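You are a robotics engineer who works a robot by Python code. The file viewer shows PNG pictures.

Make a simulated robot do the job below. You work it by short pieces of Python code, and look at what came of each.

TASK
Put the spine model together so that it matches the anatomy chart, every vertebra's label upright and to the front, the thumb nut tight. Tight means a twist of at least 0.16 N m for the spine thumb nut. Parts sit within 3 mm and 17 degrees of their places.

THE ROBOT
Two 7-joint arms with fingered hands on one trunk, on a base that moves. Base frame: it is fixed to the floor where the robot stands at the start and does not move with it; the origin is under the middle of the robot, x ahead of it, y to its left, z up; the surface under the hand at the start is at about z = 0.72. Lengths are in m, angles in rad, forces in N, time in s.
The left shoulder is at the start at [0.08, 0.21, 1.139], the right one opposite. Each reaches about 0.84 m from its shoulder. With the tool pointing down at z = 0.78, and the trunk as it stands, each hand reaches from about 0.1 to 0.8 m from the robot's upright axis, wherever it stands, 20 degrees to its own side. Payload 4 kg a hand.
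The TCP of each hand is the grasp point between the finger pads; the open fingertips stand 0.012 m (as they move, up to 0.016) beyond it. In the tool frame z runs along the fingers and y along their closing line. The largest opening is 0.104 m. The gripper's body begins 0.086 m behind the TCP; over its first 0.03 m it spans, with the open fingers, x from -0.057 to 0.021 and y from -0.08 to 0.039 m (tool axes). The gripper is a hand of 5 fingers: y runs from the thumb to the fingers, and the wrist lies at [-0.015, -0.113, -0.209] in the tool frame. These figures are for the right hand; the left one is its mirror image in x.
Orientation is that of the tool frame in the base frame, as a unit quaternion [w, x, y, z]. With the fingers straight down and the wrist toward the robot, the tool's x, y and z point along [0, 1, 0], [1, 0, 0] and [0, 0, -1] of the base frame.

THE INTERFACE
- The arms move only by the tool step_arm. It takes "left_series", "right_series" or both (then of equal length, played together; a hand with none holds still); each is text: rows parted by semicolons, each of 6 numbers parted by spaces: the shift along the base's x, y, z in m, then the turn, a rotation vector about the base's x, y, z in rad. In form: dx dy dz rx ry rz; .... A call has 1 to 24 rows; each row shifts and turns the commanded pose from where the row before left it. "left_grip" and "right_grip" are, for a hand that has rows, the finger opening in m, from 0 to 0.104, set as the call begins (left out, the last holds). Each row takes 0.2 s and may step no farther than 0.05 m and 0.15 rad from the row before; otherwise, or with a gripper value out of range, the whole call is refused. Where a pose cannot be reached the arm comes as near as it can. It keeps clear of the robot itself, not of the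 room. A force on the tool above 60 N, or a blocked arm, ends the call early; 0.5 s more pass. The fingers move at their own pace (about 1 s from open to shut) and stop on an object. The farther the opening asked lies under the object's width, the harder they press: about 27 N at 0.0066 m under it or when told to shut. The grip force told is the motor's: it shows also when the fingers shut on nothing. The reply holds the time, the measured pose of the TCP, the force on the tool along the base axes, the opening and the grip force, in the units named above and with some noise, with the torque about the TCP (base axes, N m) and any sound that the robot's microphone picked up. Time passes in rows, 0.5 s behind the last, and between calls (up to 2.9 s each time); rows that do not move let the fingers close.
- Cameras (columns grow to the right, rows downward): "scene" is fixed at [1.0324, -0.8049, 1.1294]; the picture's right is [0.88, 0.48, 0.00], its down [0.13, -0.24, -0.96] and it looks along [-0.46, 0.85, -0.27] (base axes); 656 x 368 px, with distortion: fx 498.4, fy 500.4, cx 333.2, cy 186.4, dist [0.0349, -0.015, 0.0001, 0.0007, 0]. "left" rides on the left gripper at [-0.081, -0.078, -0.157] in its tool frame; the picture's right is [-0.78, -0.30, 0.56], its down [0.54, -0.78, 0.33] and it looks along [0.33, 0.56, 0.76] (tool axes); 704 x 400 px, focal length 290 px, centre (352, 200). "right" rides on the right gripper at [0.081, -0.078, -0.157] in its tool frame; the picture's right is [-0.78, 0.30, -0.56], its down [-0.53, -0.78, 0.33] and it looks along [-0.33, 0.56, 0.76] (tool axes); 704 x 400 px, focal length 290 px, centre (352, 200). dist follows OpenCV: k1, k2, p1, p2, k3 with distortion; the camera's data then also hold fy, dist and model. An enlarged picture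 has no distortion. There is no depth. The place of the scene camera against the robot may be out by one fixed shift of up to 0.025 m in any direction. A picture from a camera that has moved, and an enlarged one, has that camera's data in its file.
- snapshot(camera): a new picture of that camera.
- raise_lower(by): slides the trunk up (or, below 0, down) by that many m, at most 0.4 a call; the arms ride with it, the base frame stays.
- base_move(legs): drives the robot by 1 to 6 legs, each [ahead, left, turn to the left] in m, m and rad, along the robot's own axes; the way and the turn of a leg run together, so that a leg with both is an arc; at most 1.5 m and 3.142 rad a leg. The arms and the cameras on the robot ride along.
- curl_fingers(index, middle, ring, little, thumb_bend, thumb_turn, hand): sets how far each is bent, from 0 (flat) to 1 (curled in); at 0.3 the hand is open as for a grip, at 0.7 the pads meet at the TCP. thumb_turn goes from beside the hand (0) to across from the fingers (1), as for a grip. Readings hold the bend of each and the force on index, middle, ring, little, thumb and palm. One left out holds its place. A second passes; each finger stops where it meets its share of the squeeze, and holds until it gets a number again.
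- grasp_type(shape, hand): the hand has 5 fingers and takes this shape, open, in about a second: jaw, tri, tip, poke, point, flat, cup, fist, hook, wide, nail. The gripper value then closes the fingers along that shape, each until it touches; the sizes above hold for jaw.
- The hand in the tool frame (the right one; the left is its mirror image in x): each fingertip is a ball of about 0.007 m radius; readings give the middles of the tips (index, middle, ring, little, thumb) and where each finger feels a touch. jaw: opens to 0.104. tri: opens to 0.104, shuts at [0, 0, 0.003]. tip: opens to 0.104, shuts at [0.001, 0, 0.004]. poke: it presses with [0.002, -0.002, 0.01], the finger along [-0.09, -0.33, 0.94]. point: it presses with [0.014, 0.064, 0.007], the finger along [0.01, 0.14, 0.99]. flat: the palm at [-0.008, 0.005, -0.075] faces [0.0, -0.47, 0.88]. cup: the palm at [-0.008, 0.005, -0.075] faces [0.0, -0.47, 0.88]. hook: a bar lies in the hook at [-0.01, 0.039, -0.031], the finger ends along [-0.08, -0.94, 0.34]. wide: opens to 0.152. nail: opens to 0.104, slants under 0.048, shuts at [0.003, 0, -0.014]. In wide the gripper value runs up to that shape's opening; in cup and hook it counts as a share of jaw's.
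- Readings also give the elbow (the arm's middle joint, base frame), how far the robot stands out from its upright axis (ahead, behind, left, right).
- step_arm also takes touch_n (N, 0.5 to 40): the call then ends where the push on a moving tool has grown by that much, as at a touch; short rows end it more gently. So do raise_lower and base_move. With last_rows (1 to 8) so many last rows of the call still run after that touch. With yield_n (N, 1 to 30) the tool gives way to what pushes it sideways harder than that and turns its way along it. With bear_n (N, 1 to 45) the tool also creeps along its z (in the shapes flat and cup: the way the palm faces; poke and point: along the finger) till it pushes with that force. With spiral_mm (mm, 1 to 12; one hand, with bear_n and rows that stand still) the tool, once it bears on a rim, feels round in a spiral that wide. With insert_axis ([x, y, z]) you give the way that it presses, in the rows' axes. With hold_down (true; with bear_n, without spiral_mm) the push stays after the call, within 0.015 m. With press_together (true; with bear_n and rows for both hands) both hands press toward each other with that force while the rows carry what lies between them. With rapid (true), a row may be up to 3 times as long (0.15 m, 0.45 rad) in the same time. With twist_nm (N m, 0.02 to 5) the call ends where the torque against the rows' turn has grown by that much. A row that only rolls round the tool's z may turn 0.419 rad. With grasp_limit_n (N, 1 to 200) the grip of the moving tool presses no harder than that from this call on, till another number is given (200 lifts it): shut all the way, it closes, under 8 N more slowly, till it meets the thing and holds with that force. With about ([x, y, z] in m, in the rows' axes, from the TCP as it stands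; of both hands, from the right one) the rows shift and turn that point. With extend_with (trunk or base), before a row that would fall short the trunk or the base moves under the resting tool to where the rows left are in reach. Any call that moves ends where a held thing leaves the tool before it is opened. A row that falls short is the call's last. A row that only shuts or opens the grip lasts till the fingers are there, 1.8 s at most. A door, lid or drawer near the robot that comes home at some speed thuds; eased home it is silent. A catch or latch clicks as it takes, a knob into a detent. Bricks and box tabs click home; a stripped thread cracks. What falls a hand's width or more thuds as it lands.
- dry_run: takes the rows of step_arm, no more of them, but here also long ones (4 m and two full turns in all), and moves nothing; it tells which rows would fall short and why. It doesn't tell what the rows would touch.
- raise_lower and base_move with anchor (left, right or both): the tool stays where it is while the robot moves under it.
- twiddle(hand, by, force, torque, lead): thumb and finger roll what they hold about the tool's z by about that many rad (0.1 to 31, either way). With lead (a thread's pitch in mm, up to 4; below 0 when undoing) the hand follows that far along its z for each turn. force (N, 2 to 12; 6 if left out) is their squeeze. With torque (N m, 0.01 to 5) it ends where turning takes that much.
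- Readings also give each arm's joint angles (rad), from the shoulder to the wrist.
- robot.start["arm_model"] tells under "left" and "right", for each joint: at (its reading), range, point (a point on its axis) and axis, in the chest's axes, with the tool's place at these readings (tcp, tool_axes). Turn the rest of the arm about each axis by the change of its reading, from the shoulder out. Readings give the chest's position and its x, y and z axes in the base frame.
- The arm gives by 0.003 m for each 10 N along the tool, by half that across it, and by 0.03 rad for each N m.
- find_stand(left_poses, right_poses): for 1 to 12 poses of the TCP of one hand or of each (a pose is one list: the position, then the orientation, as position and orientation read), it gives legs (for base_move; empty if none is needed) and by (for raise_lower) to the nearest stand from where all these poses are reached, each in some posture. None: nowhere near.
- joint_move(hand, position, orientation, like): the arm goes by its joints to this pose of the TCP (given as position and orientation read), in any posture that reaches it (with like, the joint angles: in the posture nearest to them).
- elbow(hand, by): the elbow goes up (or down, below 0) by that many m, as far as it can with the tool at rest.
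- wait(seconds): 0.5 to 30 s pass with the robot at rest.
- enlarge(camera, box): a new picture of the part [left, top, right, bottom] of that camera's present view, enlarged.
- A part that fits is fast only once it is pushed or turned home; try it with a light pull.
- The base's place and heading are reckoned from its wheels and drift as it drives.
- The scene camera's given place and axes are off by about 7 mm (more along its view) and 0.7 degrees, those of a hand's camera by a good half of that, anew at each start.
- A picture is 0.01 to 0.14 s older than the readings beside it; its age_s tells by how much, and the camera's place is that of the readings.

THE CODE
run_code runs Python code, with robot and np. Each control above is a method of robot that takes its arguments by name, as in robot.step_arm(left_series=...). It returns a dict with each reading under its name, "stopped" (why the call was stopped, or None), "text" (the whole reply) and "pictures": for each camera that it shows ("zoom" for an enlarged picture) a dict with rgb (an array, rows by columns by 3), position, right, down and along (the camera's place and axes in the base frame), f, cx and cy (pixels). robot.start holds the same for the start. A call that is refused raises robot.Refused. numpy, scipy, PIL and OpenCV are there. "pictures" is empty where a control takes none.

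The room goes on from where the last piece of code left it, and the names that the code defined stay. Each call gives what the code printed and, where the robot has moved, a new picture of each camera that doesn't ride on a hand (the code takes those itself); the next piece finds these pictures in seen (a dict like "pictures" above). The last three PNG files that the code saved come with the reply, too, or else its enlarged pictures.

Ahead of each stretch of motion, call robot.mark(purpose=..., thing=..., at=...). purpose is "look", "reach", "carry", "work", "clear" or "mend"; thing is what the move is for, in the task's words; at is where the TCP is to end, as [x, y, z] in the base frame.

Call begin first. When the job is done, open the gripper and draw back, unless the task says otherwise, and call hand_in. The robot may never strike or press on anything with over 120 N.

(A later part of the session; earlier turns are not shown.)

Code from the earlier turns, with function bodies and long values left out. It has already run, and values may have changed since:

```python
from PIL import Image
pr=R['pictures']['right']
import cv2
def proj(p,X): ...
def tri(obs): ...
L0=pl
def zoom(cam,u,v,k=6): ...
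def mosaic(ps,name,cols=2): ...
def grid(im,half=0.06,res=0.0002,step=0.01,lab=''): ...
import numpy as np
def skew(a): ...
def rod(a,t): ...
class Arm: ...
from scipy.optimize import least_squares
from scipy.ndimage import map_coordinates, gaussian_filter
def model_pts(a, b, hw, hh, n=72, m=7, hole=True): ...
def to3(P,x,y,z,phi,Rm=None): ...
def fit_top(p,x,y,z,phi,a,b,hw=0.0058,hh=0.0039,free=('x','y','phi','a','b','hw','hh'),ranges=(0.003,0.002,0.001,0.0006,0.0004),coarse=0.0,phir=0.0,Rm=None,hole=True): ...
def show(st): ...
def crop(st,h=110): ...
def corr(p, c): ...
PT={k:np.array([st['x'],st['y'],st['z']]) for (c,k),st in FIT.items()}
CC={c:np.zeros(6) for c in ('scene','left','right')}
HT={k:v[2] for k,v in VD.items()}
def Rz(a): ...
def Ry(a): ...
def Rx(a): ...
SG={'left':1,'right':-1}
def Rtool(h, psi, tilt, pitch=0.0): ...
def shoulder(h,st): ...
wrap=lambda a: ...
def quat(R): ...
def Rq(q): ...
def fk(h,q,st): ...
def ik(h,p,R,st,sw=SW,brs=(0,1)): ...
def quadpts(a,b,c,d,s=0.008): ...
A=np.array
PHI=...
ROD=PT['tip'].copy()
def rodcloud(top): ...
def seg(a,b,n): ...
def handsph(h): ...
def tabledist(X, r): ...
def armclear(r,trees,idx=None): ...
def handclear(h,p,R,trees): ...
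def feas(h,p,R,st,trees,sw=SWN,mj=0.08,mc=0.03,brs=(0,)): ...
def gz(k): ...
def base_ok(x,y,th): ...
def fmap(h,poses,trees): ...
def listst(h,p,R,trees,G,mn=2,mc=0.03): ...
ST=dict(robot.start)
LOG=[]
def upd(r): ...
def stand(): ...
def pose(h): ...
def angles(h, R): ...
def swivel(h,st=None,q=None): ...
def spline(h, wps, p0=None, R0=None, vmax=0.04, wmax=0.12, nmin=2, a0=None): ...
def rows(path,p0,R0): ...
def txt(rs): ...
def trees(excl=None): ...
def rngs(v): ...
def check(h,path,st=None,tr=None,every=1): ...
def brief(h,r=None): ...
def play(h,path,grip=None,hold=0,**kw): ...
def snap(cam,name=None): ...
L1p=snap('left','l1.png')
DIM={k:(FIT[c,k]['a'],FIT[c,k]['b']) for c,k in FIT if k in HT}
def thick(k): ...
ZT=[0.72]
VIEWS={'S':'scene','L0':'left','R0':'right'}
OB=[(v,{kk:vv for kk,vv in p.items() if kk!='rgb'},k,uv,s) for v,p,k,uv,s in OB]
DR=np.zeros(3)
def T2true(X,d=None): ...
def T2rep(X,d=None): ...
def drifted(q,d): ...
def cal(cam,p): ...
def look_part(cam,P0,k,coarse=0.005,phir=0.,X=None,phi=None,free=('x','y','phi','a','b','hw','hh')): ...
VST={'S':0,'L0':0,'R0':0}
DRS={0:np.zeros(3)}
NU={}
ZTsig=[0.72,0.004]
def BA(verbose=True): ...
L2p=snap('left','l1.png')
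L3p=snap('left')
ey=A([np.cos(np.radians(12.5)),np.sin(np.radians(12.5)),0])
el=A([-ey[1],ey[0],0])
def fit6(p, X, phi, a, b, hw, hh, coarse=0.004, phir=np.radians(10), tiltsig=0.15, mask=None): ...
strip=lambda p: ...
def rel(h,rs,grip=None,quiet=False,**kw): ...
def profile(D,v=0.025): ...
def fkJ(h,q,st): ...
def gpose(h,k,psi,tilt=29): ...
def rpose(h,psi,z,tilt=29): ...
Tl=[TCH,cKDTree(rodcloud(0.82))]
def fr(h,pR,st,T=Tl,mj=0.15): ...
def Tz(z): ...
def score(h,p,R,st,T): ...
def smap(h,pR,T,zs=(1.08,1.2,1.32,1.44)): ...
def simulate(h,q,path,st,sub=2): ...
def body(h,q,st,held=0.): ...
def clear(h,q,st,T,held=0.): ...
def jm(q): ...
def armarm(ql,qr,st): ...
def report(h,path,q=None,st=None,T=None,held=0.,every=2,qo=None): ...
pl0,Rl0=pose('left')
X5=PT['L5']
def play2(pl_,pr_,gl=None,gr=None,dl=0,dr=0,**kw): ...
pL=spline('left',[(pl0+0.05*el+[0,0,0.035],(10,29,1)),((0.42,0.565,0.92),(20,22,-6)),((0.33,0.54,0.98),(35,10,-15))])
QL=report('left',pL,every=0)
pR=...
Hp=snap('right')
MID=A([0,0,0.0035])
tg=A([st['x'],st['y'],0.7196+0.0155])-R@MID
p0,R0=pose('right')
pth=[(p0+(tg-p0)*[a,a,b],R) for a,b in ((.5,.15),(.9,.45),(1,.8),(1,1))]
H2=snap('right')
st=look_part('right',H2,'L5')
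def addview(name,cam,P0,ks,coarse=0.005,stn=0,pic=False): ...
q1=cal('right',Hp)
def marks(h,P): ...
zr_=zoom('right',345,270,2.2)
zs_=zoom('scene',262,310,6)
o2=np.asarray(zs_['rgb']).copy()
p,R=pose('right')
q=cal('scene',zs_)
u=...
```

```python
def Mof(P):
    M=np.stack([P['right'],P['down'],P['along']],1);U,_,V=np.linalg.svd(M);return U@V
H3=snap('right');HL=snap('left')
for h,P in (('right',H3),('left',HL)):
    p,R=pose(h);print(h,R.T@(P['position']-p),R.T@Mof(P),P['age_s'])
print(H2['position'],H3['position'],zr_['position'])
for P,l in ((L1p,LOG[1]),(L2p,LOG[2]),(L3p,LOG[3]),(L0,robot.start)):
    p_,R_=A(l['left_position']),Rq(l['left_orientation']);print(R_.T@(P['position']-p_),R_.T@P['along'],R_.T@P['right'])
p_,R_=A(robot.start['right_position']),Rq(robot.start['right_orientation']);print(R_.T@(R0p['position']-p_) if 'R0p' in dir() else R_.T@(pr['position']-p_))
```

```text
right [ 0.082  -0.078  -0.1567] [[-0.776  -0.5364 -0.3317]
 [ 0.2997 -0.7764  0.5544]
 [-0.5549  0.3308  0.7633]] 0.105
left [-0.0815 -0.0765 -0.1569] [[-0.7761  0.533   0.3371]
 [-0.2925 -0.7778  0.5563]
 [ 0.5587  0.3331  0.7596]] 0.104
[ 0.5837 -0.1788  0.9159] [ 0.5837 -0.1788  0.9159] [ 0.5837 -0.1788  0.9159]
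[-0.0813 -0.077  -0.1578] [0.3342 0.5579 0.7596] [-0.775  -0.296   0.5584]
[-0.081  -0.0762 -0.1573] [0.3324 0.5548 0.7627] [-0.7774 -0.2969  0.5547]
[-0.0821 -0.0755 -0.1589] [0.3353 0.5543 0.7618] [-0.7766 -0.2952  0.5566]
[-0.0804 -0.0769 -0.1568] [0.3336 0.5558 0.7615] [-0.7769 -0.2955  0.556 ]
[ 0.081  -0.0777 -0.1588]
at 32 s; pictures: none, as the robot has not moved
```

```python
def mount(h):
    g=-SG[h];M=A([[-.7763,-.5345*g,-.3328*g],[.2975*g,-.777,.5553],[-.5558*g,.3318,.7622]]);U,_,V=np.linalg.svd(M)
    return A([.081*g,-.0775,-.1573]),U@V
def toolcam(h,P,c=None):
    # the picture's camera in the tool frame (fixed mount, corrected)
    t,M=mount(h);q=dict(P);q['position']=t;q['right'],q['down'],q['along']=M.T
    return corr(q,CM[h] if c is None else c)
CM={'left':CC['left'].copy(),'right':CC['right'].copy()}
ims=[];TZ={}
for h,P in (('left',HL),('right',H3)):
    for i,nm,rr in ((0,'index',.0072),(4,'thumb',.007)):
        t=A(ST[h+'_fingertips'][i]);u=proj(toolcam(h,P),t)[0];z=zoom(h,u[0],u[1],6);TZ[h,nm]=z;q=toolcam(h,z);u=proj(q,t)[0]
        o=np.asarray(z['rgb']).copy();d=t-q['position'];d/=np.linalg.norm(d);e1=np.cross(d,[1,0,0]);e1/=np.linalg.norm(e1);e2=np.cross(d,e1)
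        for a in np.linspace(0,6.28,40):
            w=proj(q,t+rr*(np.cos(a)*e1+np.sin(a)*e2))[0];cv2.circle(o,(int(w[0]),int(w[1])),1,(255,255,0),-1)
        ims.append(np.clip(o[50:350,200:500].astype(float)*1.3,0,255).astype(np.uint8));print(h,nm,t,u)
mosaic([cv2.resize(i,None,fx=2,fy=2,interpolation=cv2.INTER_CUBIC) for i in ims],'m1.png')
```

```text
left index [0.0001 0.0371 0.0041] [352.2024 199.7994]
left thumb [-0.0003 -0.0379  0.0035] [351.855  199.7966]
right index [-0.0008  0.0435  0.0037] [352.1366 200.1243]
right thumb [-0.0006 -0.0443  0.0032] [351.9393 199.837 ]
at 32 s; pictures: m1.png
```

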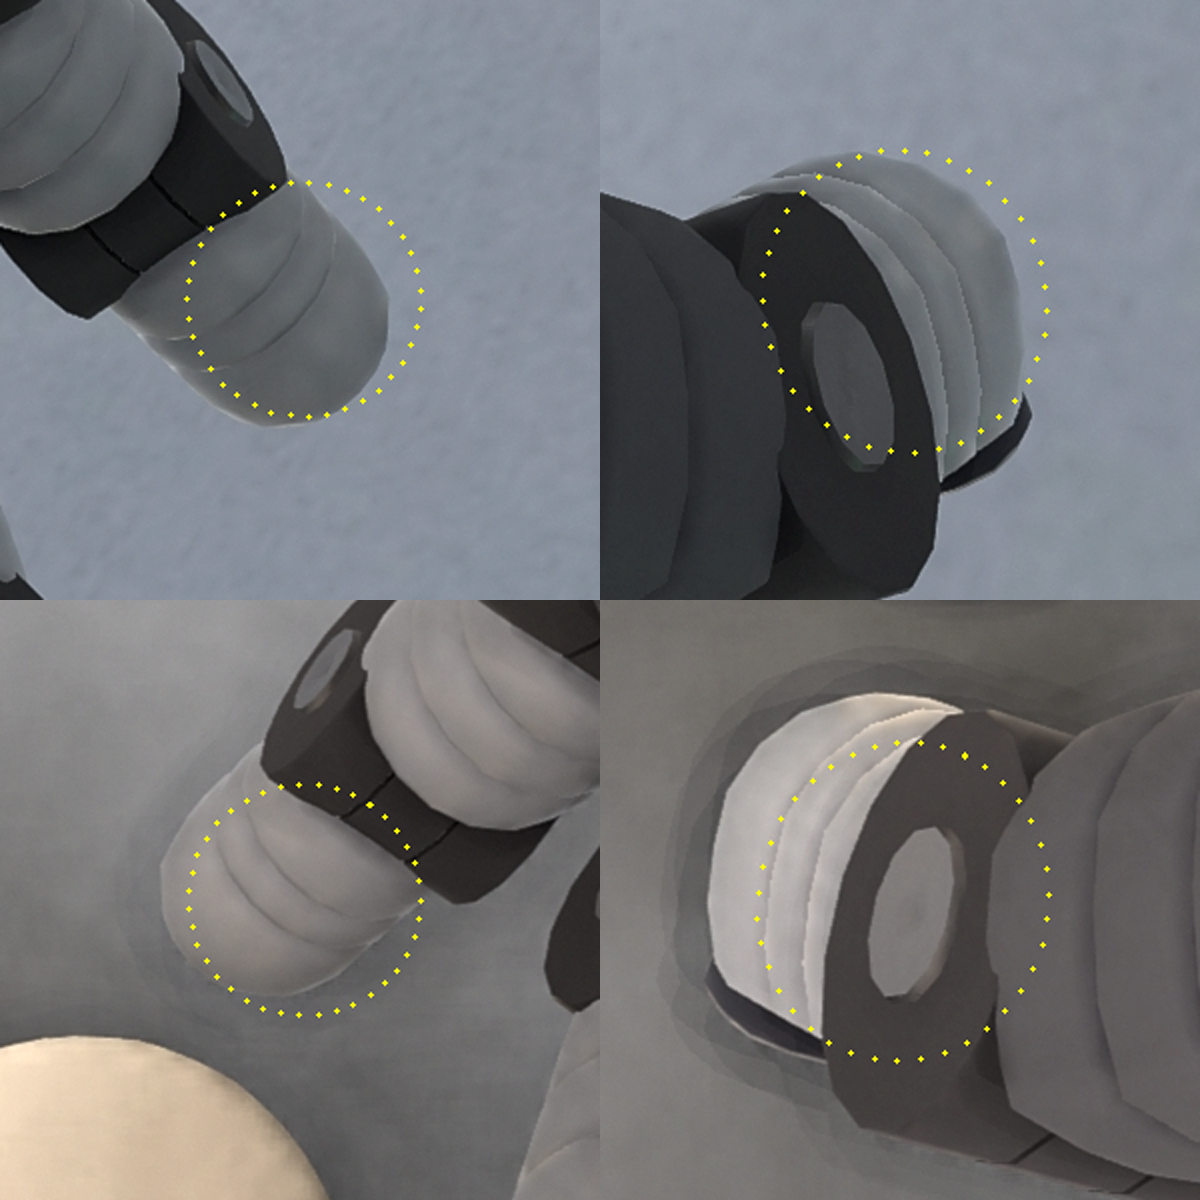

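```python
TOBS=[]
for (h,nm),d in {('left','index'):(-15.5,5),('left','thumb'):(-19.5,3),('right','index'):(-15.5,-11),('right','thumb'):(-19.5,-22)}.items():
    t=A(ST[h+'_fingertips'][0 if nm=='index' else 4]);z=strip(TZ[h,nm]);TOBS.append((h,z,t,proj(toolcam(h,z),t)[0]+d))
def BA(verbose=True):
    ids=sorted(set(o[2] for o in OB));cams=['scene','left','right'];vs=sorted(set(o[0] for o in OB if VIEWS[o[0]]!='scene'));ss=[s for s in DRS if s!=0]
    x0=np.concatenate([CC[c] for c in cams]+[PT[k] for k in ids]+[NU.get(v,np.zeros(6)) for v in vs]+[DRS[s] for s in ss]+[ZT])
    n1=18+3*len(ids);n2=n1+6*len(vs)
    def un(x):
        D={s:x[n2+3*i:n2+3*i+3] for i,s in enumerate(ss)};D[0]=np.zeros(3)
        return {c:x[6*i:6*i+6] for i,c in enumerate(cams)},{k:x[18+3*i:21+3*i] for i,k in enumerate(ids)},{v:x[n1+6*i:n1+6*i+6] for i,v in enumerate(vs)},D,x[-1]
    grp={}
    for o in OB: grp.setdefault(o[0],[]).append(o)
    G={v:(os_[0][1],[o[2] for o in os_],A([[(o[3][0]-o[1]['cx'])/o[1]['f'],(o[3][1]-o[1]['cy'])/o[1]['f']] for o in os_]),A([o[4]/o[1]['f'] for o in os_])) for v,os_ in grp.items()}
    def res(x):
        C,P,N,D,zt=un(x);r=[]
        for v,(p,ks,xy,sg) in G.items():
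            cam=VIEWS[v];q=corr(p,C[cam]+(N[v] if v in N else 0))
            if cam!='scene': q=drifted(q,D[VST[v]])
            X=A([P[k] for k in ks])-q['position'];w=X@q['along']
            r+=list(((np.stack([X@q['right']/w,X@q['down']/w],1)-xy)/np.hypot(sg,0.0001/w)[:,None]).ravel())
        for h,z,t,uv in TOBS: r+=list((proj(toolcam(h,z,C[h]),t)[0]-uv)/4.)
        r+=list(C['scene'][:3]/0.008)+list(C['scene'][3:]/0.014)
        for c in ('left','right'): r+=list(C[c][:3]/0.005)+list(C[c][3:]/0.0028)
        for v in vs: r+=list(N[v][:3]/0.003)+list(N[v][3:]/0.001)
        for s in ss: r+=list(D[s]/[0.02,0.02,0.02])
        for k in ids:
            if k in PHI: r.append((P[k][2]-zt-thick(k))/(0.0007 if k in HT else 0.0002))
        r+=[(zt-ZTsig[0])/ZTsig[1],(P['collar'][2]-zt-0.006)/0.001,(P['chTL'][2]-P['chTR'][2])/0.001]
        r+=list((P['tip'][:2]-P['sac'][:2])/0.0003)
        return A(r)
    s=least_squares(res,x0,x_scale=0.003,loss='soft_l1',max_nfev=30)
    C,P,N,D,zt=un(s.x);CC.update(C);PT.update(P);NU.update(N);DRS.update(D);ZT[0]=zt;ROD[:]=PT['tip'];CM.update({h:C[h] for h in SG})
    if verbose:
        print('cost %.1f n %d zt %.4f'%(s.cost,len(s.fun),zt))
        for i,c in enumerate(cams): print(c,C[c])
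        print('tip',P['tip'],'sac',P['sac']);print({k:v for k,v in D.items() if k})
    return s
s=BA();print({v:(NU[v][3:]*1e3).round(1) for v in NU})
def viatcp(h,P):
    # the picture's camera placed by the hand's reading and the fixed mount (reckoned frame)
    q=toolcam(h,P);p,R=pose(h);q['position']=p+R@q['position']
    for k in ('right','down','along'): q[k]=R@q[k]
    return q
def near(h,k,Xg,phi,coarse=0.004,phir=0.,dim=None,kz=None):
    # a part near the fingers, in the frame of the hand's reading
    P0=snap(h);q=viatcp(h,P0);uv=proj(q,Xg)[0];dist=(Xg-q['position'])@q['along']
    p=zoom(h,uv[0],uv[1],kz or float(np.clip(400/(q['f']*0.07/dist),2,6)));a,b=dim or DIM[k]
    st=fit_top(viatcp(h,p),*Xg,phi,a,b,hw=.0055,hh=.0036,coarse=coarse,phir=phir,ranges=(0.0015,0.001,0.0007));st['p']=p;return st
st=near('right','L5',PT['L5'],np.radians(10.9));print(show(st));p,R=pose('right')
print('shift needed',(A([st['x'],st['y'],0.7351])-R@MID-p)*1e3)
```

```text
cost 12.4 n 243 zt 0.7197
scene [ 0.005  -0.0001 -0.0001  0.0008 -0.0082 -0.0063]
left [ 0.0029  0.0052  0.0035 -0.002   0.0019 -0.0013]
right [ 0.0007  0.0015 -0.0005 -0.0004 -0.002  -0.0003]
tip [0.5086 0.4744 1.1248] sac [0.5086 0.4744 0.8149]
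{}
{'L0': array([ 0.6, -0.8, -0.3]), 'R0': array([-0.3, -0.1,  0.4]), 'L1': array([-0.4,  1. , -0.7]), 'L2': array([-0.2,  0.1, -0.4]), 'L3': array([0.4, 0.7, 0.8]), 'L4': array([-0.9, -0. ,  0.6]), 'R1': array([-1. , -0.7,  0.1]), 'R2': array([ 0.6, -0. ,  0. ])}
x 0.6126 y -0.2506 z 0.7450 phi 10.6 2a 50.5 2b 35.7 hole 10.9 x 8.2 med 0.23
shift needed [ 2.2721  2.2109 -1.1314]
at 32 s; pictures: 196_zoom.png
```

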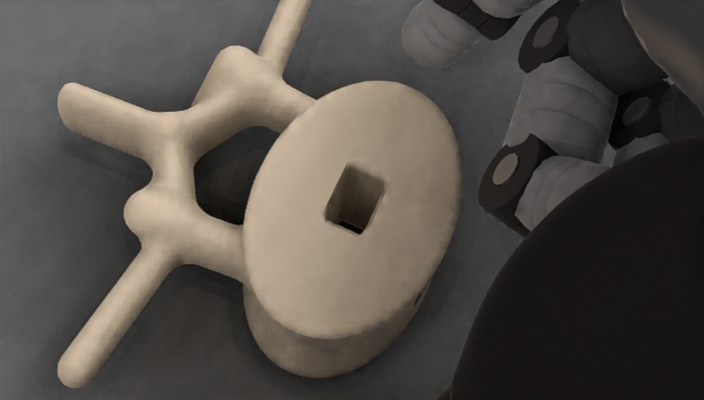

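```python
d=A([st['x'],st['y'],0.7351])-R@MID-p
r=rel('right',[d]+[np.zeros(3)]*6,grip=0.0,grasp_limit_n=14)
print(ST['right_fingertips'],ST['right_finger forces'],ST.get('right_touch'))
st=near('right','L5',A([st['x'],st['y'],0.7455]),np.radians(10.9));print(show(st))
mosaic([zoom('right',345,255,3),zoom('scene',265,305,5)],'m1.png')
LA=(-0.04,0.40,np.radians(-24),1.2)
p0,R0=pose('right')
pth=spline('right',[(p0+[-.002,-.004,0.035],(-74,29,0)),((0.57,-0.29,0.86),(-70,27,0)),((0.47,-0.31,0.93),(-55,20,0))])
Q=report('right',pth,held=0.04)
```

```text
right t 33.7 p [ 0.6127 -0.2499  0.7382] ang [-74.   28.8  -0.1] F [-0.3, 0.0, 0.2] w 0.0429 gf 14.6 sw -3 q [-0.182, 0.394, 0.126, 1.318, -0.632, -1.15, 1.607] zc 1.1381 stop None
[[0.0, 0.0265, 0.0036], [-0.0084, -0.0039, -0.0521], [-0.025, -0.0071, -0.0599], [-0.0366, -0.0074, -0.0663], [0.0004, -0.0306, 0.0029]] [13.1, 0.1, 0.1, 0.0, 13.1, 0.0] [[-0.0013, 0.0227, 0.0036], None, None, None, [-0.0002, -0.0255, 0.0025]]
x 0.6132 y -0.2473 z 0.7455 phi 8.4 2a 50.1 2b 35.0 hole 10.9 x 7.7 med 0.30
 0 [ 0.612 -0.251  0.754] [-74.  29.  -0.] sw   -3 clr [0.059 0.025 0.119 0.637] jm 0.82 (6) err 0.000 aa 0.27
 2 [ 0.599 -0.268  0.813] [-73.  29.  -0.] sw   -4 clr [0.058 0.043 0.114 0.653] jm 0.68 (6) err 0.000 aa 0.27
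 4 [ 0.563 -0.293  0.868] [-69.  27.  -0.] sw   -4 clr [0.057 0.092 0.13  0.682] jm 0.51 (6) err 0.000 aa 0.27
 6 [ 0.509 -0.306  0.911] [-61.  23.  -0.] sw   -5 clr [0.056 0.15  0.154 0.704] jm 0.31 (6) err 0.000 aa 0.27
 8 [ 0.47 -0.31  0.93] [-55.  20.  -0.] sw   -6 clr [0.056 0.189 0.171 0.712] jm 0.17 (6) err 0.000 aa 0.27
rows 9 min clr arm,hand,fing-chart,fing-rod [0.056 0.025 0.114 0.637] jm 0.17 aa 0.27 end sw -6 [ 0.03  0.46  0.22  2.11 -0.29 -1.84  0.63]
at 34 s; pictures: scene, m1.png
```

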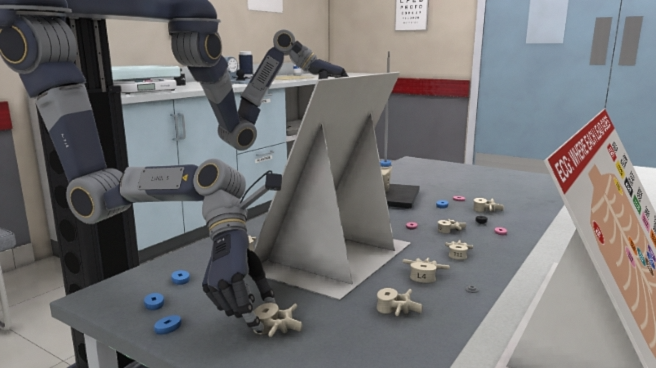

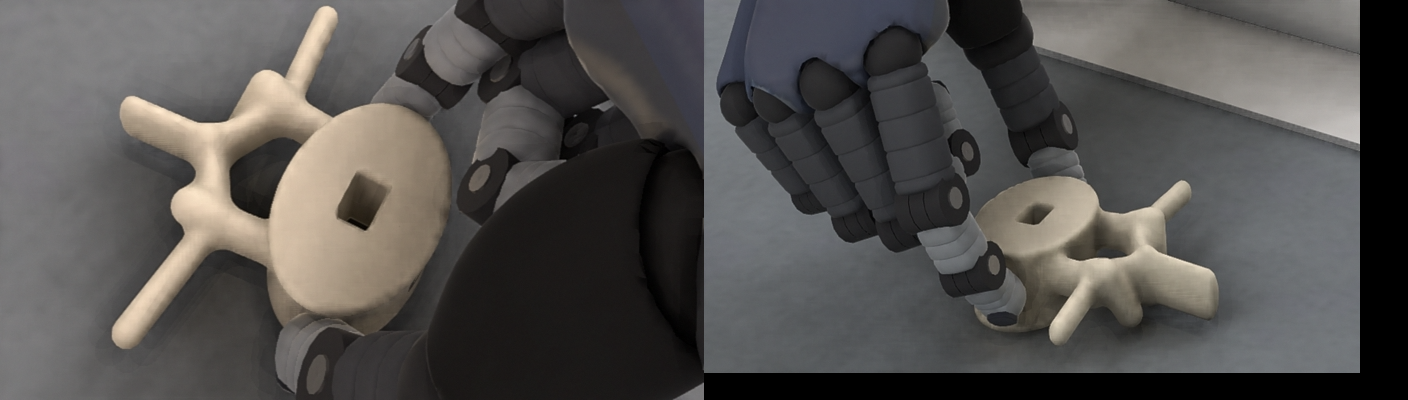

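```python
def leg_to(tgt,st=None):
    st=st or stand();th=tgt[2]-st[2];d=Rz(-st[2])[:2,:2]@(A(tgt[:2])-st[:2])
    if abs(th)<1e-6: return [float(d[0]),float(d[1]),0.]
    V=A([[np.sin(th),-(1-np.cos(th))],[1-np.cos(th),np.sin(th)]])/th;u=np.linalg.solve(V,d);return [float(u[0]),float(u[1]),float(th)]
def drivepath(legs,st):
    out=[];x,y,t,z=st
    for a,l,th in legs:
        for i in range(12):
            v=Rz(t+th/24)[:2,:2]@[a/12,l/12];x+=v[0];y+=v[1];t+=th/12;out.append((x,y,t,z))
    return out
def drivecheck(legs,ql,qr,st=None,T=None,hl=0,hr=0):
    T=T or trees();D=drivepath(legs,st or stand())
    print('end',np.round(D[-1],3),'base ok',all(base_ok(*d[:3]) for d in D),'left',np.min([clear('left',ql,d,T,hl) for d in D],0).round(3),'right',np.min([clear('right',qr,d,T,hr) for d in D],0).round(3))
pth=spline('right',[(p0+[-.002,-.004,0.035],(-74,29,0)),((0.575,-0.285,0.85),(-71,28,0)),((0.52,-0.285,0.93),(-64,27,0))])
Q=report('right',pth,held=0.04,every=0);legs=[leg_to(LA)];print(legs)
drivecheck(legs,ST['left_joint angles'],Q[-1],hr=0.06)
pa,Ra=fkJ('right',Q[-1],LA)[:2];print(pa,angles('right',Ra))
via=A([ROD[0],ROD[1],1.157])-0.05*ey
p2=spline('right',[((0.39,0.2,1.10),(-80,28,0)),((0.43,0.38,1.15),(-73,29,0)),(via,(-70,29,0))],pa,Ra)
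Q2=report('right',p2,Q[-1],LA,held=0.03)
p3=spline('right',[(A([ROD[0],ROD[1],1.15]),(-70,29,0))],*p2[-1])+[(A([ROD[0],ROD[1],z]),Rtool('right',-70,29)) for z in np.linspace(1.12,0.843,10)]
Q3=report('right',p3,Q2[-1],LA)
```

```text
rows 8 min clr arm,hand,fing-chart,fing-rod [0.057 0.025 0.114 0.637] jm 0.29 aa 0.27 end sw -5 [-0.07  0.49  0.18  1.98 -0.41 -1.72  0.95]
[[-0.12312161865518731, 0.3883455922560662, -0.4188790204786391]]
end [-0.04   0.4   -0.419  1.138] base ok True left [0.144 0.171 0.432 0.169] right [0.065 0.154 0.092 0.492]
[ 0.3207 -0.0698  0.9919] [-88.  27.   0.]
 0 [ 0.325 -0.055  0.999] [-88.  27.   0.] sw   -5 clr [0.203 0.266 0.218 0.515] jm 0.26 (6) err 0.000 aa 0.27
 2 [0.341 0.004 1.026] [-86.  27.   0.] sw   -3 clr [0.195 0.265 0.217 0.455] jm 0.12 (6) err 0.000 aa 0.27
 4 [0.358 0.072 1.054] [-84.  27.   0.] sw   -3 clr [0.193 0.264 0.217 0.387] jm 0.01 (6) err 0.000 aa 0.27
 6 [0.375 0.14  1.079] [-82.  28.   0.] sw   -6 clr [0.204 0.262 0.215 0.32 ] jm -0.03 (6) err 0.000 aa 0.22
 8 [0.392 0.209 1.103] [-80.  28.  -0.] sw  -11 clr [0.231 0.253 0.214 0.253] jm 0.00 (6) err 0.000 aa 0.16
10 [0.407 0.278 1.126] [-77.  29.  -0.] sw  -18 clr [0.269 0.206 0.228 0.187] jm 0.08 (6) err 0.000 aa 0.10
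12 [0.422 0.349 1.145] [-74.  29.  -0.] sw  -25 clr [0.259 0.157 0.254 0.124] jm 0.16 (6) err 0.000 aa 0.04
14 [0.443 0.42  1.154] [-72.  29.  -0.] sw  -31 clr [0.251 0.119 0.285 0.06 ] jm 0.24 (6) err 0.000 aa 0.00
16 [0.46  0.464 1.157] [-70.  29.  -0.] sw  -35 clr [0.248 0.094 0.309 0.03 ] jm 0.29 (6) err 0.000 aa -0.02
rows 17 min clr arm,hand,fing-chart,fing-rod [0.193 0.094 0.214 0.03 ] jm -0.03 aa -0.02 end sw -35 [-1.44  1.45  0.59  0.9  -1.44 -1.71  1.58]
 0 [0.473 0.466 1.155] [-70.  29.  -0.] sw  -36 clr [0.239 0.086 0.303 0.043] jm 0.32 (6) err 0.000 aa -0.01
 2 [0.509 0.474 1.15 ] [-70.  29.  -0.] sw  -38 clr [0.214 0.065 0.289 0.028] jm 0.38 (6) err 0.000 aa 0.00
 4 [0.509 0.474 1.089] [-70.  29.  -0.] sw  -38 clr [0.179 0.021 0.275 0.018] jm 0.45 (6) err 0.000 aa 0.01
 6 [0.509 0.474 1.028] [-70.  29.  -0.] sw  -38 clr [0.155 0.013 0.263 0.018] jm 0.51 (1) err 0.000 aa 0.02
 8 [0.509 0.474 0.966] [-70.  29.  -0.] sw  -37 clr [0.144 0.013 0.253 0.018] jm 0.51 (1) err 0.000 aa 0.04
10 [0.509 0.474 0.905] [-70.  29.  -0.] sw  -37 clr [0.144 0.013 0.244 0.018] jm 0.53 (1) err 0.000 aa 0.07
12 [0.509 0.474 0.843] [-70.  29.  -0.] sw  -37 clr [0.142 0.013 0.239 0.012] jm 0.58 (4) err 0.000 aa 0.09
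rows 13 min clr arm,hand,fing-chart,fing-rod [0.142 0.013 0.239 0.012] jm 0.32 aa -0.01 end sw -37 [-1.28  1.09  0.69  0.42 -1.41 -1.24  2.19]
at 34 s; pictures: none, as the robot has not moved
```

```python
def ikq(h,p,R,st,sw,br=0):
    r=ik(h,A(p,float),R,st,np.radians([float(sw)]),(br,));return None if r is None else r['Q'][0]
def jpath(h,qa,qb,st,T=None,held=0.,qo=None,n=14,verbose=False):
    T=T or trees();o='right' if h=='left' else 'left';qo=ST[o+'_joint angles'] if qo is None else qo
    Q=[A(qa)+(A(qb)-A(qa))*a for a in np.linspace(0,1,n)];P=A([fkJ(h,q,st)[0] for q in Q]);C=A([clear(h,q,st,T,held) for q in Q]);aa=min(armarm(*((x,qo) if h=='left' else (qo,x)),st) for x in Q)
    u=P[-1]-P[0];u/=np.linalg.norm(u);dev=np.linalg.norm(np.cross(P-P[0],u),axis=1).max()
    if verbose:
        for q,p,c in zip(Q,P,C): print(p.round(3),angles(h,fkJ(h,q,st)[1]).round(0),c.round(3))
    return 'clr %s aa %.2f dev %.2f sink %.3f len %.2f dq %.2f'%(C.min(0).round(3),aa,dev,min(P[0,2],P[-1,2])-P[:,2].min(),np.linalg.norm(np.diff(P,axis=0),axis=1).sum(),np.abs(Q[-1]-Q[0]).max())
ql=ST['left_joint angles']
for st_ in ((-.04,.40,-24,1.2),(-.04,.40,-24,1.24),(-.06,.42,-18,1.22),(-.06,.44,-22,1.22),(-.03,.44,-28,1.22),(-.05,.45,-15,1.25)):
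    S_=(st_[0],st_[1],np.radians(st_[2]),st_[3])
    for sw in (0,25,50):
        q=ikq('right',via,Rtool('right',-70,29),S_,sw)
        if q is None: continue
        p3=[(A([ROD[0],ROD[1],z]),Rtool('right',-70,29)) for z in np.linspace(1.15,0.843,8)];Q3=simulate('right',q,p3,S_)
        print(st_,sw,'jm via %.2f'%jm(q).min(),'slide jm %.2f'%min(jm(x).min() for x in Q3),'q4 end %.2f'%Q3[-1][3],'sw end %.0f'%swivel('right',S_,Q3[-1]),'aa %.2f'%min(armarm(ql,x,S_) for x in [q]+Q3),jpath('right',Q[-1],q,S_,held=.03))
```

```text
(-0.04, 0.4, -24, 1.2) 0 jm via 0.06 slide jm 0.23 q4 end 0.42 sw end -6 aa 0.04 clr [0.181 0.081 0.096 0.03 ] aa 0.04 dev 0.11 sink 0.000 len 0.63 dq 1.11
(-0.04, 0.4, -24, 1.2) 25 jm via -0.05 slide jm 0.15 q4 end 0.42 sw end 19 aa 0.06 clr [0.185 0.076 0.099 0.025] aa 0.07 dev 0.10 sink 0.000 len 0.63 dq 1.09
(-0.04, 0.4, -24, 1.2) 50 jm via -0.08 slide jm 0.13 q4 end 0.42 sw end 50 aa 0.06 clr [0.193 0.074 0.104 0.02 ] aa 0.09 dev 0.10 sink 0.000 len 0.62 dq 1.12
(-0.04, 0.4, -24, 1.24) 0 jm via 0.09 slide jm 0.25 q4 end 0.21 sw end -4 aa 0.04 clr [0.193 0.085 0.111 0.03 ] aa 0.04 dev 0.10 sink 0.000 len 0.61 dq 1.11
(-0.04, 0.4, -24, 1.24) 25 jm via -0.03 slide jm 0.17 q4 end 0.21 sw end 22 aa 0.06 clr [0.197 0.083 0.115 0.028] aa 0.07 dev 0.10 sink 0.000 len 0.61 dq 1.03
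(-0.04, 0.4, -24, 1.24) 50 jm via -0.06 slide jm 0.15 q4 end 0.21 sw end 52 aa 0.06 clr [0.205 0.081 0.121 0.023] aa 0.08 dev 0.09 sink 0.000 len 0.61 dq 1.18
(-0.06, 0.42, -18, 1.22) 0 jm via 0.05 slide jm 0.21 q4 end 0.51 sw end -7 aa 0.09 clr [0.188 0.084 0.114 0.03 ] aa 0.09 dev 0.08 sink 0.000 len 0.54 dq 0.98
(-0.06, 0.42, -18, 1.22) 25 jm via -0.08 slide jm 0.11 q4 end 0.51 sw end 18 aa 0.12 clr [0.193 0.08  0.119 0.025] aa 0.12 dev 0.08 sink 0.000 len 0.54 dq 0.96
(-0.06, 0.42, -18, 1.22) 50 jm via -0.11 slide jm 0.09 q4 end 0.51 sw end 51 aa 0.13 clr [0.202 0.08  0.125 0.022] aa 0.14 dev 0.08 sink 0.000 len 0.54 dq 1.14
(-0.06, 0.44, -22, 1.22) 0 jm via 0.07 slide jm 0.24 q4 end 0.51 sw end -6 aa 0.08 clr [0.193 0.086 0.126 0.03 ] aa 0.08 dev 0.09 sink 0.000 len 0.56 dq 1.00
(-0.06, 0.44, -22, 1.22) 25 jm via -0.05 slide jm 0.14 q4 end 0.51 sw end 19 aa 0.11 clr [0.197 0.083 0.129 0.028] aa 0.11 dev 0.08 sink 0.000 len 0.56 dq 0.95
(-0.06, 0.44, -22, 1.22) 50 jm via -0.08 slide jm 0.12 q4 end 0.51 sw end 51 aa 0.12 clr [0.207 0.083 0.135 0.024] aa 0.13 dev 0.08 sink 0.000 len 0.56 dq 1.11
(-0.03, 0.44, -28, 1.22) 0 jm via 0.06 slide jm 0.22 q4 end 0.57 sw end -7 aa 0.04 clr [0.191 0.086 0.121 0.03 ] aa 0.04 dev 0.10 sink 0.000 len 0.61 dq 1.11
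(-0.03, 0.44, -28, 1.22) 25 jm via -0.07 slide jm 0.11 q4 end 0.57 sw end 18 aa 0.07 clr [0.195 0.085 0.124 0.029] aa 0.07 dev 0.10 sink 0.000 len 0.60 dq 0.91
(-0.03, 0.44, -28, 1.22) 50 jm via -0.10 slide jm 0.09 q4 end 0.57 sw end 51 aa 0.08 clr [0.204 0.083 0.129 0.024] aa 0.09 dev 0.09 sink 0.000 len 0.60 dq 1.11
(-0.05, 0.45, -15, 1.25) 0 jm via 0.01 slide jm 0.17 q4 end 0.71 sw end -9 aa 0.11 clr [0.193 0.086 0.129 0.03 ] aa 0.11 dev 0.06 sink 0.000 len 0.47 dq 0.91
(-0.05, 0.45, -15, 1.25) 25 jm via -0.14 slide jm 0.03 q4 end 0.71 sw end 15 aa 0.14 clr [0.199 0.085 0.132 0.027] aa 0.14 dev 0.06 sink 0.000 len 0.47 dq 0.86
(-0.05, 0.45, -15, 1.25) 50 jm via -0.18 slide jm -0.01 q4 end 0.71 sw end 52 aa 0.14 clr [0.211 0.087 0.136 0.024] aa 0.14 dev 0.06 sink 0.000 len 0.47 dq 1.17
at 34 s; pictures: none, as the robot has not moved
```

```python
for st_ in ((-.06,.42,-20,1.34),(-.06,.42,-20,1.42),(-.06,.40,-20,1.38),(-.08,.40,-15,1.38),(-.08,.42,-15,1.38),(-.05,.42,-25,1.38)):
    S_=(st_[0],st_[1],np.radians(st_[2]),st_[3])
    for sw in (-15,0,15):
        q=ikq('right',via,Rtool('right',-70,29),S_,sw)
        if q is None: continue
        dz=st_[3]-1.14
        p3=[(A([ROD[0],ROD[1],z]),Rtool('right',-70,29)) for z in np.linspace(1.15,0.843+dz,5)];Q3=simulate('right',q,p3,S_)
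        S2=(*S_[:3],1.14)
        print(st_,sw,'jm via %.2f (%d)'%(jm(q).min(),jm(q).argmin()+1),'slide jm %.2f'%min(jm(x).min() for x in Q3),'q4 %.2f'%Q3[-1][3],'aa %.2f'%min(armarm(ql,x,S_) for x in [q]+Q3),jpath('right',Q[-1],q,S_,held=.03),[round(score('right',*gpose('right',k,ps),S2,Tl),2) for k,ps in (('b1',-110),('b2',-112))])
```

```text
(-0.06, 0.42, -20, 1.34) -15 jm via 0.31 (6) slide jm 0.43 q4 0.67 aa 0.07 clr [0.221 0.094 0.15  0.03 ] aa 0.07 dev 0.08 sink 0.004 len 0.54 dq 1.16 [np.float64(1.2), np.float64(1.01)]
(-0.06, 0.42, -20, 1.34) 0 jm via 0.20 (6) slide jm 0.35 q4 0.67 aa 0.09 clr [0.221 0.094 0.152 0.03 ] aa 0.09 dev 0.08 sink 0.007 len 0.54 dq 1.01 [np.float64(1.2), np.float64(1.01)]
(-0.06, 0.42, -20, 1.34) 15 jm via 0.12 (6) slide jm 0.29 q4 0.67 aa 0.10 clr [0.223 0.094 0.158 0.03 ] aa 0.10 dev 0.07 sink 0.005 len 0.53 dq 0.97 [np.float64(1.2), np.float64(1.01)]
(-0.06, 0.42, -20, 1.42) -15 jm via 0.43 (6) slide jm 0.55 q4 0.67 aa 0.10 clr [0.237 0.094 0.166 0.03 ] aa 0.10 dev 0.08 sink 0.000 len 0.54 dq 1.17 [np.float64(1.2), np.float64(1.01)]
(-0.06, 0.42, -20, 1.42) 0 jm via 0.33 (6) slide jm 0.47 q4 0.67 aa 0.11 clr [0.237 0.094 0.17  0.03 ] aa 0.11 dev 0.08 sink 0.000 len 0.54 dq 1.01 [np.float64(1.2), np.float64(1.01)]
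(-0.06, 0.42, -20, 1.42) 15 jm via 0.25 (6) slide jm 0.42 q4 0.67 aa 0.12 clr [0.239 0.094 0.176 0.03 ] aa 0.12 dev 0.07 sink 0.000 len 0.53 dq 1.10 [np.float64(1.2), np.float64(1.01)]
(-0.06, 0.4, -20, 1.38) -15 jm via 0.37 (6) slide jm 0.49 q4 0.55 aa 0.08 clr [0.227 0.094 0.15  0.03 ] aa 0.08 dev 0.09 sink 0.007 len 0.56 dq 1.18 [np.float64(1.2), np.float64(1.2)]
(-0.06, 0.4, -20, 1.38) 0 jm via 0.27 (6) slide jm 0.42 q4 0.55 aa 0.09 clr [0.228 0.094 0.154 0.03 ] aa 0.09 dev 0.08 sink 0.010 len 0.56 dq 1.04 [np.float64(1.2), np.float64(1.2)]
(-0.06, 0.4, -20, 1.38) 15 jm via 0.20 (6) slide jm 0.37 q4 0.55 aa 0.10 clr [0.23  0.094 0.16  0.03 ] aa 0.10 dev 0.08 sink 0.008 len 0.55 dq 1.07 [np.float64(1.2), np.float64(1.2)]
(-0.08, 0.4, -15, 1.38) -15 jm via 0.37 (6) slide jm 0.49 q4 0.56 aa 0.11 clr [0.229 0.094 0.155 0.03 ] aa 0.11 dev 0.08 sink 0.007 len 0.52 dq 1.09 [np.float64(1.2), np.float64(1.2)]
(-0.08, 0.4, -15, 1.38) 0 jm via 0.27 (6) slide jm 0.43 q4 0.56 aa 0.12 clr [0.23  0.094 0.16  0.03 ] aa 0.12 dev 0.07 sink 0.009 len 0.51 dq 1.01 [np.float64(1.2), np.float64(1.2)]
(-0.08, 0.4, -15, 1.38) 15 jm via 0.20 (6) slide jm 0.37 q4 0.56 aa 0.14 clr [0.232 0.094 0.166 0.03 ] aa 0.14 dev 0.07 sink 0.008 len 0.51 dq 1.07 [np.float64(1.2), np.float64(1.2)]
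(-0.08, 0.42, -15, 1.38) -15 jm via 0.37 (6) slide jm 0.49 q4 0.67 aa 0.12 clr [0.231 0.094 0.163 0.03 ] aa 0.12 dev 0.07 sink 0.006 len 0.49 dq 1.08 [np.float64(1.2), np.float64(0.97)]
(-0.08, 0.42, -15, 1.38) 0 jm via 0.26 (6) slide jm 0.41 q4 0.67 aa 0.13 clr [0.231 0.094 0.168 0.03 ] aa 0.13 dev 0.07 sink 0.008 len 0.49 dq 0.93 [np.float64(1.2), np.float64(0.97)]
(-0.08, 0.42, -15, 1.38) 15 jm via 0.18 (6) slide jm 0.35 q4 0.67 aa 0.14 clr [0.233 0.094 0.174 0.03 ] aa 0.14 dev 0.06 sink 0.006 len 0.49 dq 1.03 [np.float64(1.2), np.float64(0.97)]
(-0.05, 0.42, -25, 1.38) -15 jm via 0.38 (6) slide jm 0.51 q4 0.61 aa 0.06 clr [0.229 0.094 0.157 0.03 ] aa 0.06 dev 0.09 sink 0.006 len 0.59 dq 1.23 [np.float64(1.2), np.float64(0.79)]
(-0.05, 0.42, -25, 1.38) 0 jm via 0.28 (6) slide jm 0.43 q4 0.61 aa 0.07 clr [0.23  0.094 0.162 0.03 ] aa 0.07 dev 0.09 sink 0.008 len 0.58 dq 1.08 [np.float64(1.2), np.float64(0.79)]
(-0.05, 0.42, -25, 1.38) 15 jm via 0.21 (6) slide jm 0.38 q4 0.61 aa 0.08 clr [0.232 0.094 0.165 0.03 ] aa 0.08 dev 0.08 sink 0.007 len 0.58 dq 1.04 [np.float64(1.2), np.float64(0.79)]
at 34 s; pictures: none, as the robot has not moved
```

```python
LA=(-0.08,0.41,np.radians(-15),1.378)
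robot.mark(purpose='carry',thing='vertebra L5 onto the rod',at=[0.507,0.474,0.843])
pth=spline('right',[(p0+[-.002,-.004,0.035],(-74,29,0)),((0.58,-0.28,0.84),(-71,29,0)),((0.54,-0.275,0.90),(-66,29,0))])
Q=report('right',pth,held=0.04,every=0);legs=[leg_to(LA)];print(legs)
drivecheck(legs,ST['left_joint angles'],Q[-1],st=(*stand()[:3],LA[3]),hr=0.07)
r=play('right',pth);print(ST['right_finger forces'])
assert min(ST['right_finger forces'][0],ST['right_finger forces'][4])>2
r=upd(robot.raise_lower(by=0.24));brief('right')
r=upd(robot.base_move(legs=legs));brief('right');print(stand(),r['stopped'],ST['right_finger forces'])
Hp=snap('right');HL=snap('left');mosaic([Hp,HL],'m1.png')
```

```text
rows 7 min clr arm,hand,fing-chart,fing-rod [0.058 0.025 0.114 0.637] jm 0.42 aa 0.27 end sw -4 [-0.1   0.42  0.16  1.9  -0.42 -1.58  1.09]
[[-0.13294210566397188, 0.3997478432248889, -0.2617993877991494]]
end [-0.08   0.41  -0.262  1.378] base ok True left [0.372 0.236 0.508 0.205] right [0.291 0.197 0.106 0.417]
right t 35.6 p [ 0.5388 -0.2752  0.9001] ang [-66.2  29.1  -0.1] F [0.1, 0.0, -1.0] w 0.0421 gf 13.6 sw -4 q [-0.106, 0.419, 0.162, 1.915, -0.424, -1.587, 1.086] zc 1.1381 stop None
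[13.1, 0.0, 0.1, 0.0, 13.1, 0.0]
right t 38.8 p [ 0.5392 -0.2744  1.1388] ang [-66.2  28.9  -0.1] F [0.4, 0.0, -0.1] w 0.042 gf 14.0 sw -4 q [-0.113, 0.414, 0.171, 1.911, -0.426, -1.58, 1.087] zc 1.3796 stop None
right t 41.6 p [0.369  0.0053 1.1397] ang [-81.3  29.1   0.2] F [-0.6, -0.3, -0.3] w 0.042 gf 14.0 sw -4 q [-0.11, 0.417, 0.173, 1.911, -0.424, -1.58, 1.084] zc 1.3785 stop None
(-0.0818, 0.4156, -0.263, 1.3785) None [13.2, 0.1, 0.0, 0.0, 13.2, 0.0]
at 42 s; pictures: scene, m1.png
```

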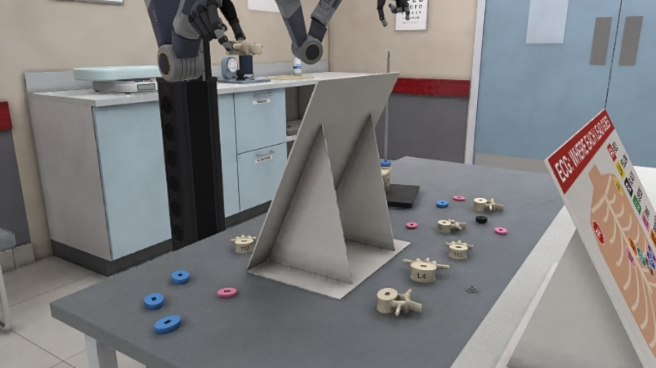

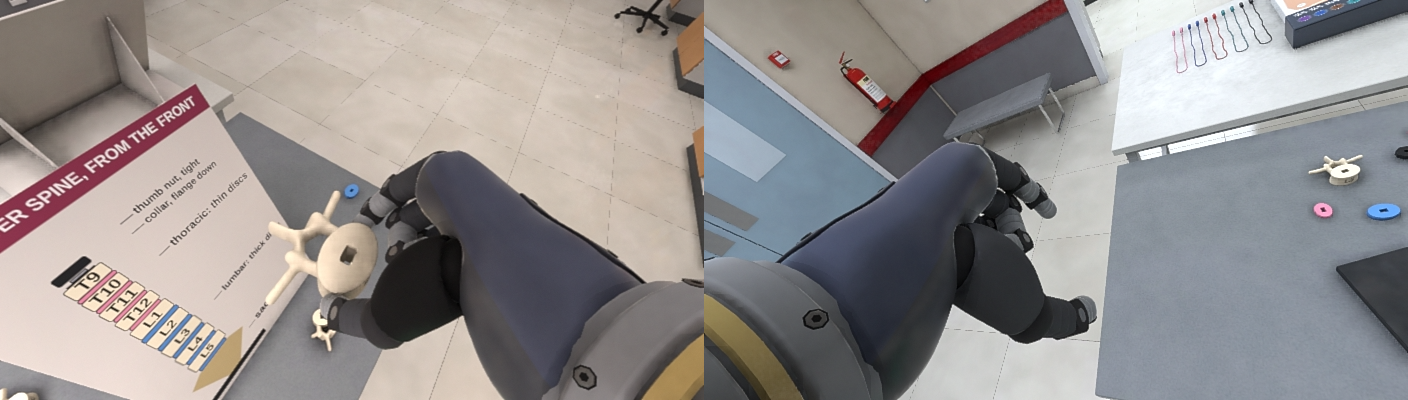

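```python
GONE={'b5','L5'}
def register(cams=('left','right'),coarse=0.012,skip=(),prior=(0.02,0.02,0.015)):
    obs=[];ims=[]
    for h in cams:
        P0=snap(h)
        for k in PHI:
            if k in GONE or k in skip: continue
            if np.linalg.norm(PT[k]-cal(h,P0)['position'])>0.75: continue
            st=look_part(h,P0,k,coarse,free=('x','y','phi','a','b'))
            if st is None: continue
            good=abs(st['a']/DIM[k][0]-1)<0.035 and abs(st['b']/DIM[k][1]-1)<0.04 and st['med']<0.4 and abs(wrap(2*(st['phi']-np.radians(PHI[k]))))<0.15
            print(h,k,show(st),'d',((A([st['x'],st['y']])-PT[k][:2])*1e3).round(1),good)
            if good: obs.append((T2rep([st['x'],st['y'],0])[:2],PT[k][:2]))
    if not obs: return
    D0=DR.copy()
    f=lambda d:np.r_[np.concatenate([(T2true([*a,0],d)[:2]-b)/0.001 for a,b in obs]),(d-D0)/prior]
    s=least_squares(f,DR.copy(),loss='cauchy',f_scale=2.);DR[:]=s.x;print('drift',DR,'res mm',s.fun[:-3].round(1))
register()
```

```text
right L4 x 0.7751 y 0.0282 z 0.7457 phi 98.9 2a 47.7 2b 33.9 hole 10.8 x 6.8 med 0.32 d [-0.1  3.5] True
right L2 x 0.7441 y -0.1090 z 0.7442 phi 5.8 2a 44.2 2b 32.3 hole 10.8 x 6.8 med 0.44 d [-12.6  -3.6] False
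right T12 x 0.3956 y -0.0285 z 0.7420 phi 131.0 2a 38.7 2b 30.1 hole 10.8 x 6.8 med 0.18 d [-2.8  0.3] True
right T11 x 0.8089 y 0.1463 z 0.7409 phi 95.8 2a 37.7 2b 29.7 hole 10.8 x 6.8 med 0.67 d [  3.1 -10.6] False
right b1 x 0.3745 y -0.2028 z 0.7297 phi 59.1 2a 40.9 2b 31.8 hole 10.8 x 6.8 med 0.43 d [-4.2 -8.8] False
right b2 x 0.4120 y -0.2899 z 0.7297 phi 54.2 2a 41.0 2b 31.2 hole 10.8 x 6.8 med 0.32 d [ 5.4 -7.9] True
right b3 x 0.4785 y -0.3237 z 0.7297 phi -8.0 2a 41.7 2b 30.5 hole 10.8 x 6.8 med 0.06 d [-3.9  0.4] True
right p1 x 0.4819 y -0.2038 z 0.7267 phi -54.3 2a 33.3 2b 25.3 hole 10.8 x 6.8 med 0.37 d [-11.8  -5.1] True
drift [ 0.0056 -0.0007 -0.0059] res mm [  2.8   1.3  -0.2   0.3   6.5  -8.1  -3.   -0.1 -10.2  -5.6]
at 42 s; pictures: 216_zoom.png, 217_zoom.png, 218_zoom.png
```

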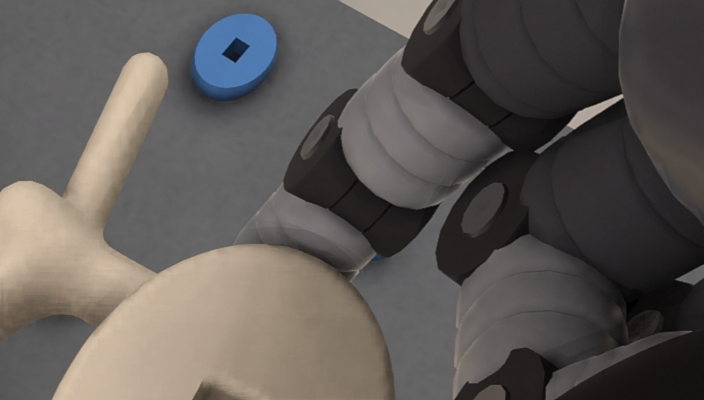

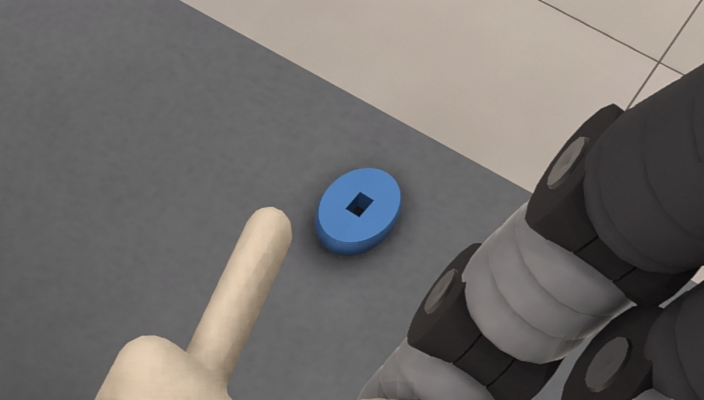

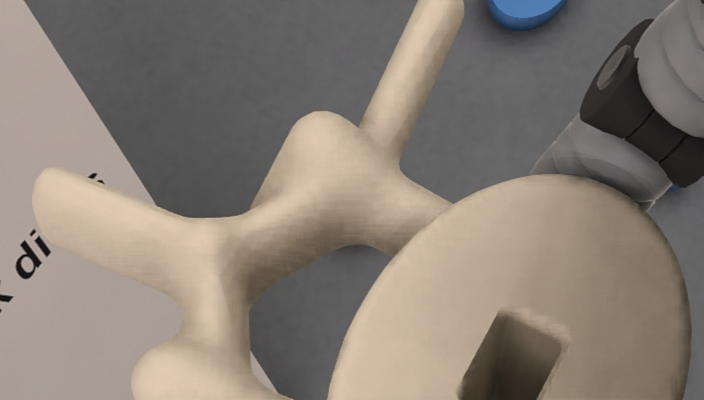

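```python
def quality(st,q,k):
    img=np.asarray(st['p']['rgb']).astype(float);P,N,K=model_pts(st['a'],st['b'],st['hw'],st['hh'],n=48,hole=False)
    def col(Q):
        uv=proj(q,to3(Q,st['x'],st['y'],st['z'],st['phi']));return np.stack([map_coordinates(img[...,c],[uv[:,1]-.5,uv[:,0]-.5],order=1,mode='nearest') for c in range(3)],-1)
    c=col(np.vstack([P*0.85,P*0.6]));hole=col(A([[0,0],[.001,.002],[-.001,-.002],[.001,-.002],[-.001,.002]])).mean(0)
    if k[0]=='b': ok=(c[:,2]>1.35*c[:,0])
    elif k[0]=='p': ok=(c[:,0]>1.25*c[:,1])
    else: ok=(c[:,0]>1.04*c[:,2])&(c[:,1]>110)
    return ok.mean()*(hole.sum()<0.88*np.median(c.sum(1)))
def dot(): Image.fromarray(np.zeros((8,8,3),np.uint8)).save('dot.png')
def register(cams=('left','right'),coarse=0.012,skip=(),prior=(0.02,0.02,0.015),maxd=1.0):
    obs=[]
    for h in cams:
        P0=snap(h)
        for k in PHI:
            if k in GONE or k in skip: continue
            if np.linalg.norm(PT[k]-cal(h,P0)['position'])>maxd: continue
            st=look_part(h,P0,k,coarse,free=('x','y','phi','a','b'))
            if st is None: continue
            ql_=quality(st,cal(h,st['p']),k)
            good=ql_>0.85 and abs(st['a']/DIM[k][0]-1)<0.04 and abs(st['b']/DIM[k][1]-1)<0.045 and st['med']<0.3 and abs(wrap(2*(st['phi']-np.radians(PHI[k]))))<0.15
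            if good: obs.append((T2rep([st['x'],st['y'],0])[:2],PT[k][:2]));print(h,k,'d',((A([st['x'],st['y']])-PT[k][:2])*1e3).round(1),'dphi %.1f'%(np.degrees(st['phi'])-PHI[k]),end='; ')
    dot()
    if not obs: print('nothing seen');return
    D0=DR.copy()
    f=lambda d:np.r_[np.concatenate([(T2true([*a,0],d)[:2]-b)/0.001 for a,b in obs]),(d-D0)/prior]
    s=least_squares(f,DR.copy(),loss='cauchy',f_scale=2.);DR[:]=s.x;print('\ndrift',DR,'res mm',s.fun[:-3].round(1))
DR[:]=0;register()
p0,R0=pose('right');via=T2rep(A([ROD[0],ROD[1],1.157])-0.05*ey)
p2=spline('right',[((0.41,0.25,1.15),(-76,29,0)),(via,(-70,29,0))])
Q2=report('right',p2,held=0.03,every=3)
print(robot.dry_run(right_series=txt(rows(p2,p0,R0)))['text'][:150])
```

```text
left L3 d [-3.3 -4.3] dphi 0.7; left b4 d [-2.9 -4.1] dphi -0.5; left p4 d [-2.6 -4.4] dphi 0.1; right b3 d [-3.9  0.4] dphi 0.1; 
drift [0.0029 0.0037 0.0015] res mm [-0.5 -0.2  0.  -0.2  0.2 -0.5  0.2  4.1]
 0 [0.371 0.022 1.14 ] [-81.  29.   0.] sw   -4 clr [0.353 0.285 0.239 0.432] jm 0.41 (6) err 0.000 aa 0.27
 3 [0.387 0.124 1.145] [-79.  29.   0.] sw   -1 clr [0.353 0.277 0.231 0.334] jm 0.29 (6) err 0.000 aa 0.27
 6 [0.407 0.234 1.149] [-76.  29.   0.] sw    1 clr [0.313 0.248 0.224 0.227] jm 0.20 (6) err 0.000 aa 0.23
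 9 [0.429 0.343 1.153] [-74.  29.  -0.] sw   -0 clr [0.269 0.16  0.248 0.126] jm 0.19 (6) err 0.000 aa 0.17
12 [0.453 0.444 1.157] [-71.  29.  -0.] sw   -3 clr [0.251 0.107 0.297 0.041] jm 0.26 (6) err 0.000 aa 0.14
13 [0.457 0.46  1.157] [-70.  29.  -0.] sw   -4 clr [0.25  0.098 0.308 0.033] jm 0.28 (6) err 0.000 aa 0.13
rows 14 min clr arm,hand,fing-chart,fing-rod [0.25  0.098 0.224 0.033] jm 0.18 aa 0.13 end sw -4 [-1.04  0.95  0.08  1.06 -0.86 -1.72  1.85]
every row is in reach
right fingertips at the last pose, as now bent (base frame): [[0.467, 0.438, 1.153], [0.421, 0.453, 1.203], [0.404, 0.448, 1.202
at 42 s; pictures: scene, dot.png
```

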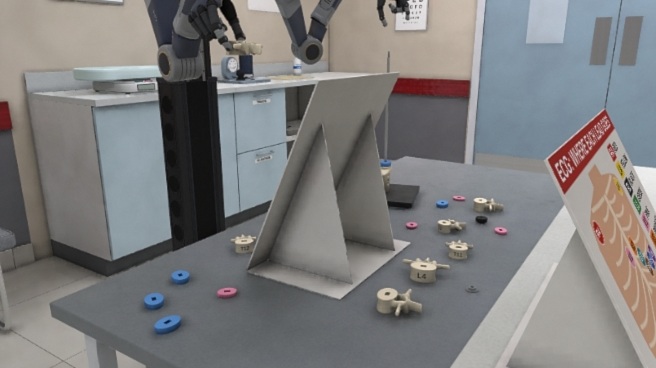

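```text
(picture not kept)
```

```python
HELD={}
def inhand(h,k,Xg=None,phi=None,coarse=0.004,phir=np.radians(10),tiltsig=0.15,kz=None):
    p,R=pose(h)
    if Xg is None: Xg=p+R@HELD[h]['t'];Rp=R@HELD[h]['R'];phi=np.arctan2(Rp[1,0],Rp[0,0])
    P0=snap(h);q=viatcp(h,P0);uv=proj(q,Xg)[0]
    z=zoom(h,uv[0],uv[1],kz or (4 if k in HT else 5));hw,hh=(.0055,.0037) if k in HT else (.0055,.00347)
    f=fit6(viatcp(h,z),Xg,phi,*DIM[k],hw,hh,coarse=coarse,phir=phir,tiltsig=tiltsig)
    HELD[h]=dict(k=k,t=R.T@(f['X']-p),R=R.T@f['R']);f['z']=z;print('in tool',HELD[h]['t']);return f
for k in PHI:
    if k[0]=='b': DIM[k]=(.0209,.01515)
DIM['L5']=(.02505,.0176)
p,R=pose('right')
f=inhand('right','L5',p+R@A([0.0045,-0.002,-0.006]),np.radians(8.4-7.3));
mosaic([f['im'],zoom('scene',240,47,6)],'m1.png')
```

```text
top [0.3695 0.0084 1.1486] phi 2.1 tilt x 1.1 y 2.9 med 0.23 n 164
in tool [ 0.0052 -0.003  -0.0073]
at 42 s; pictures: m1.png
```

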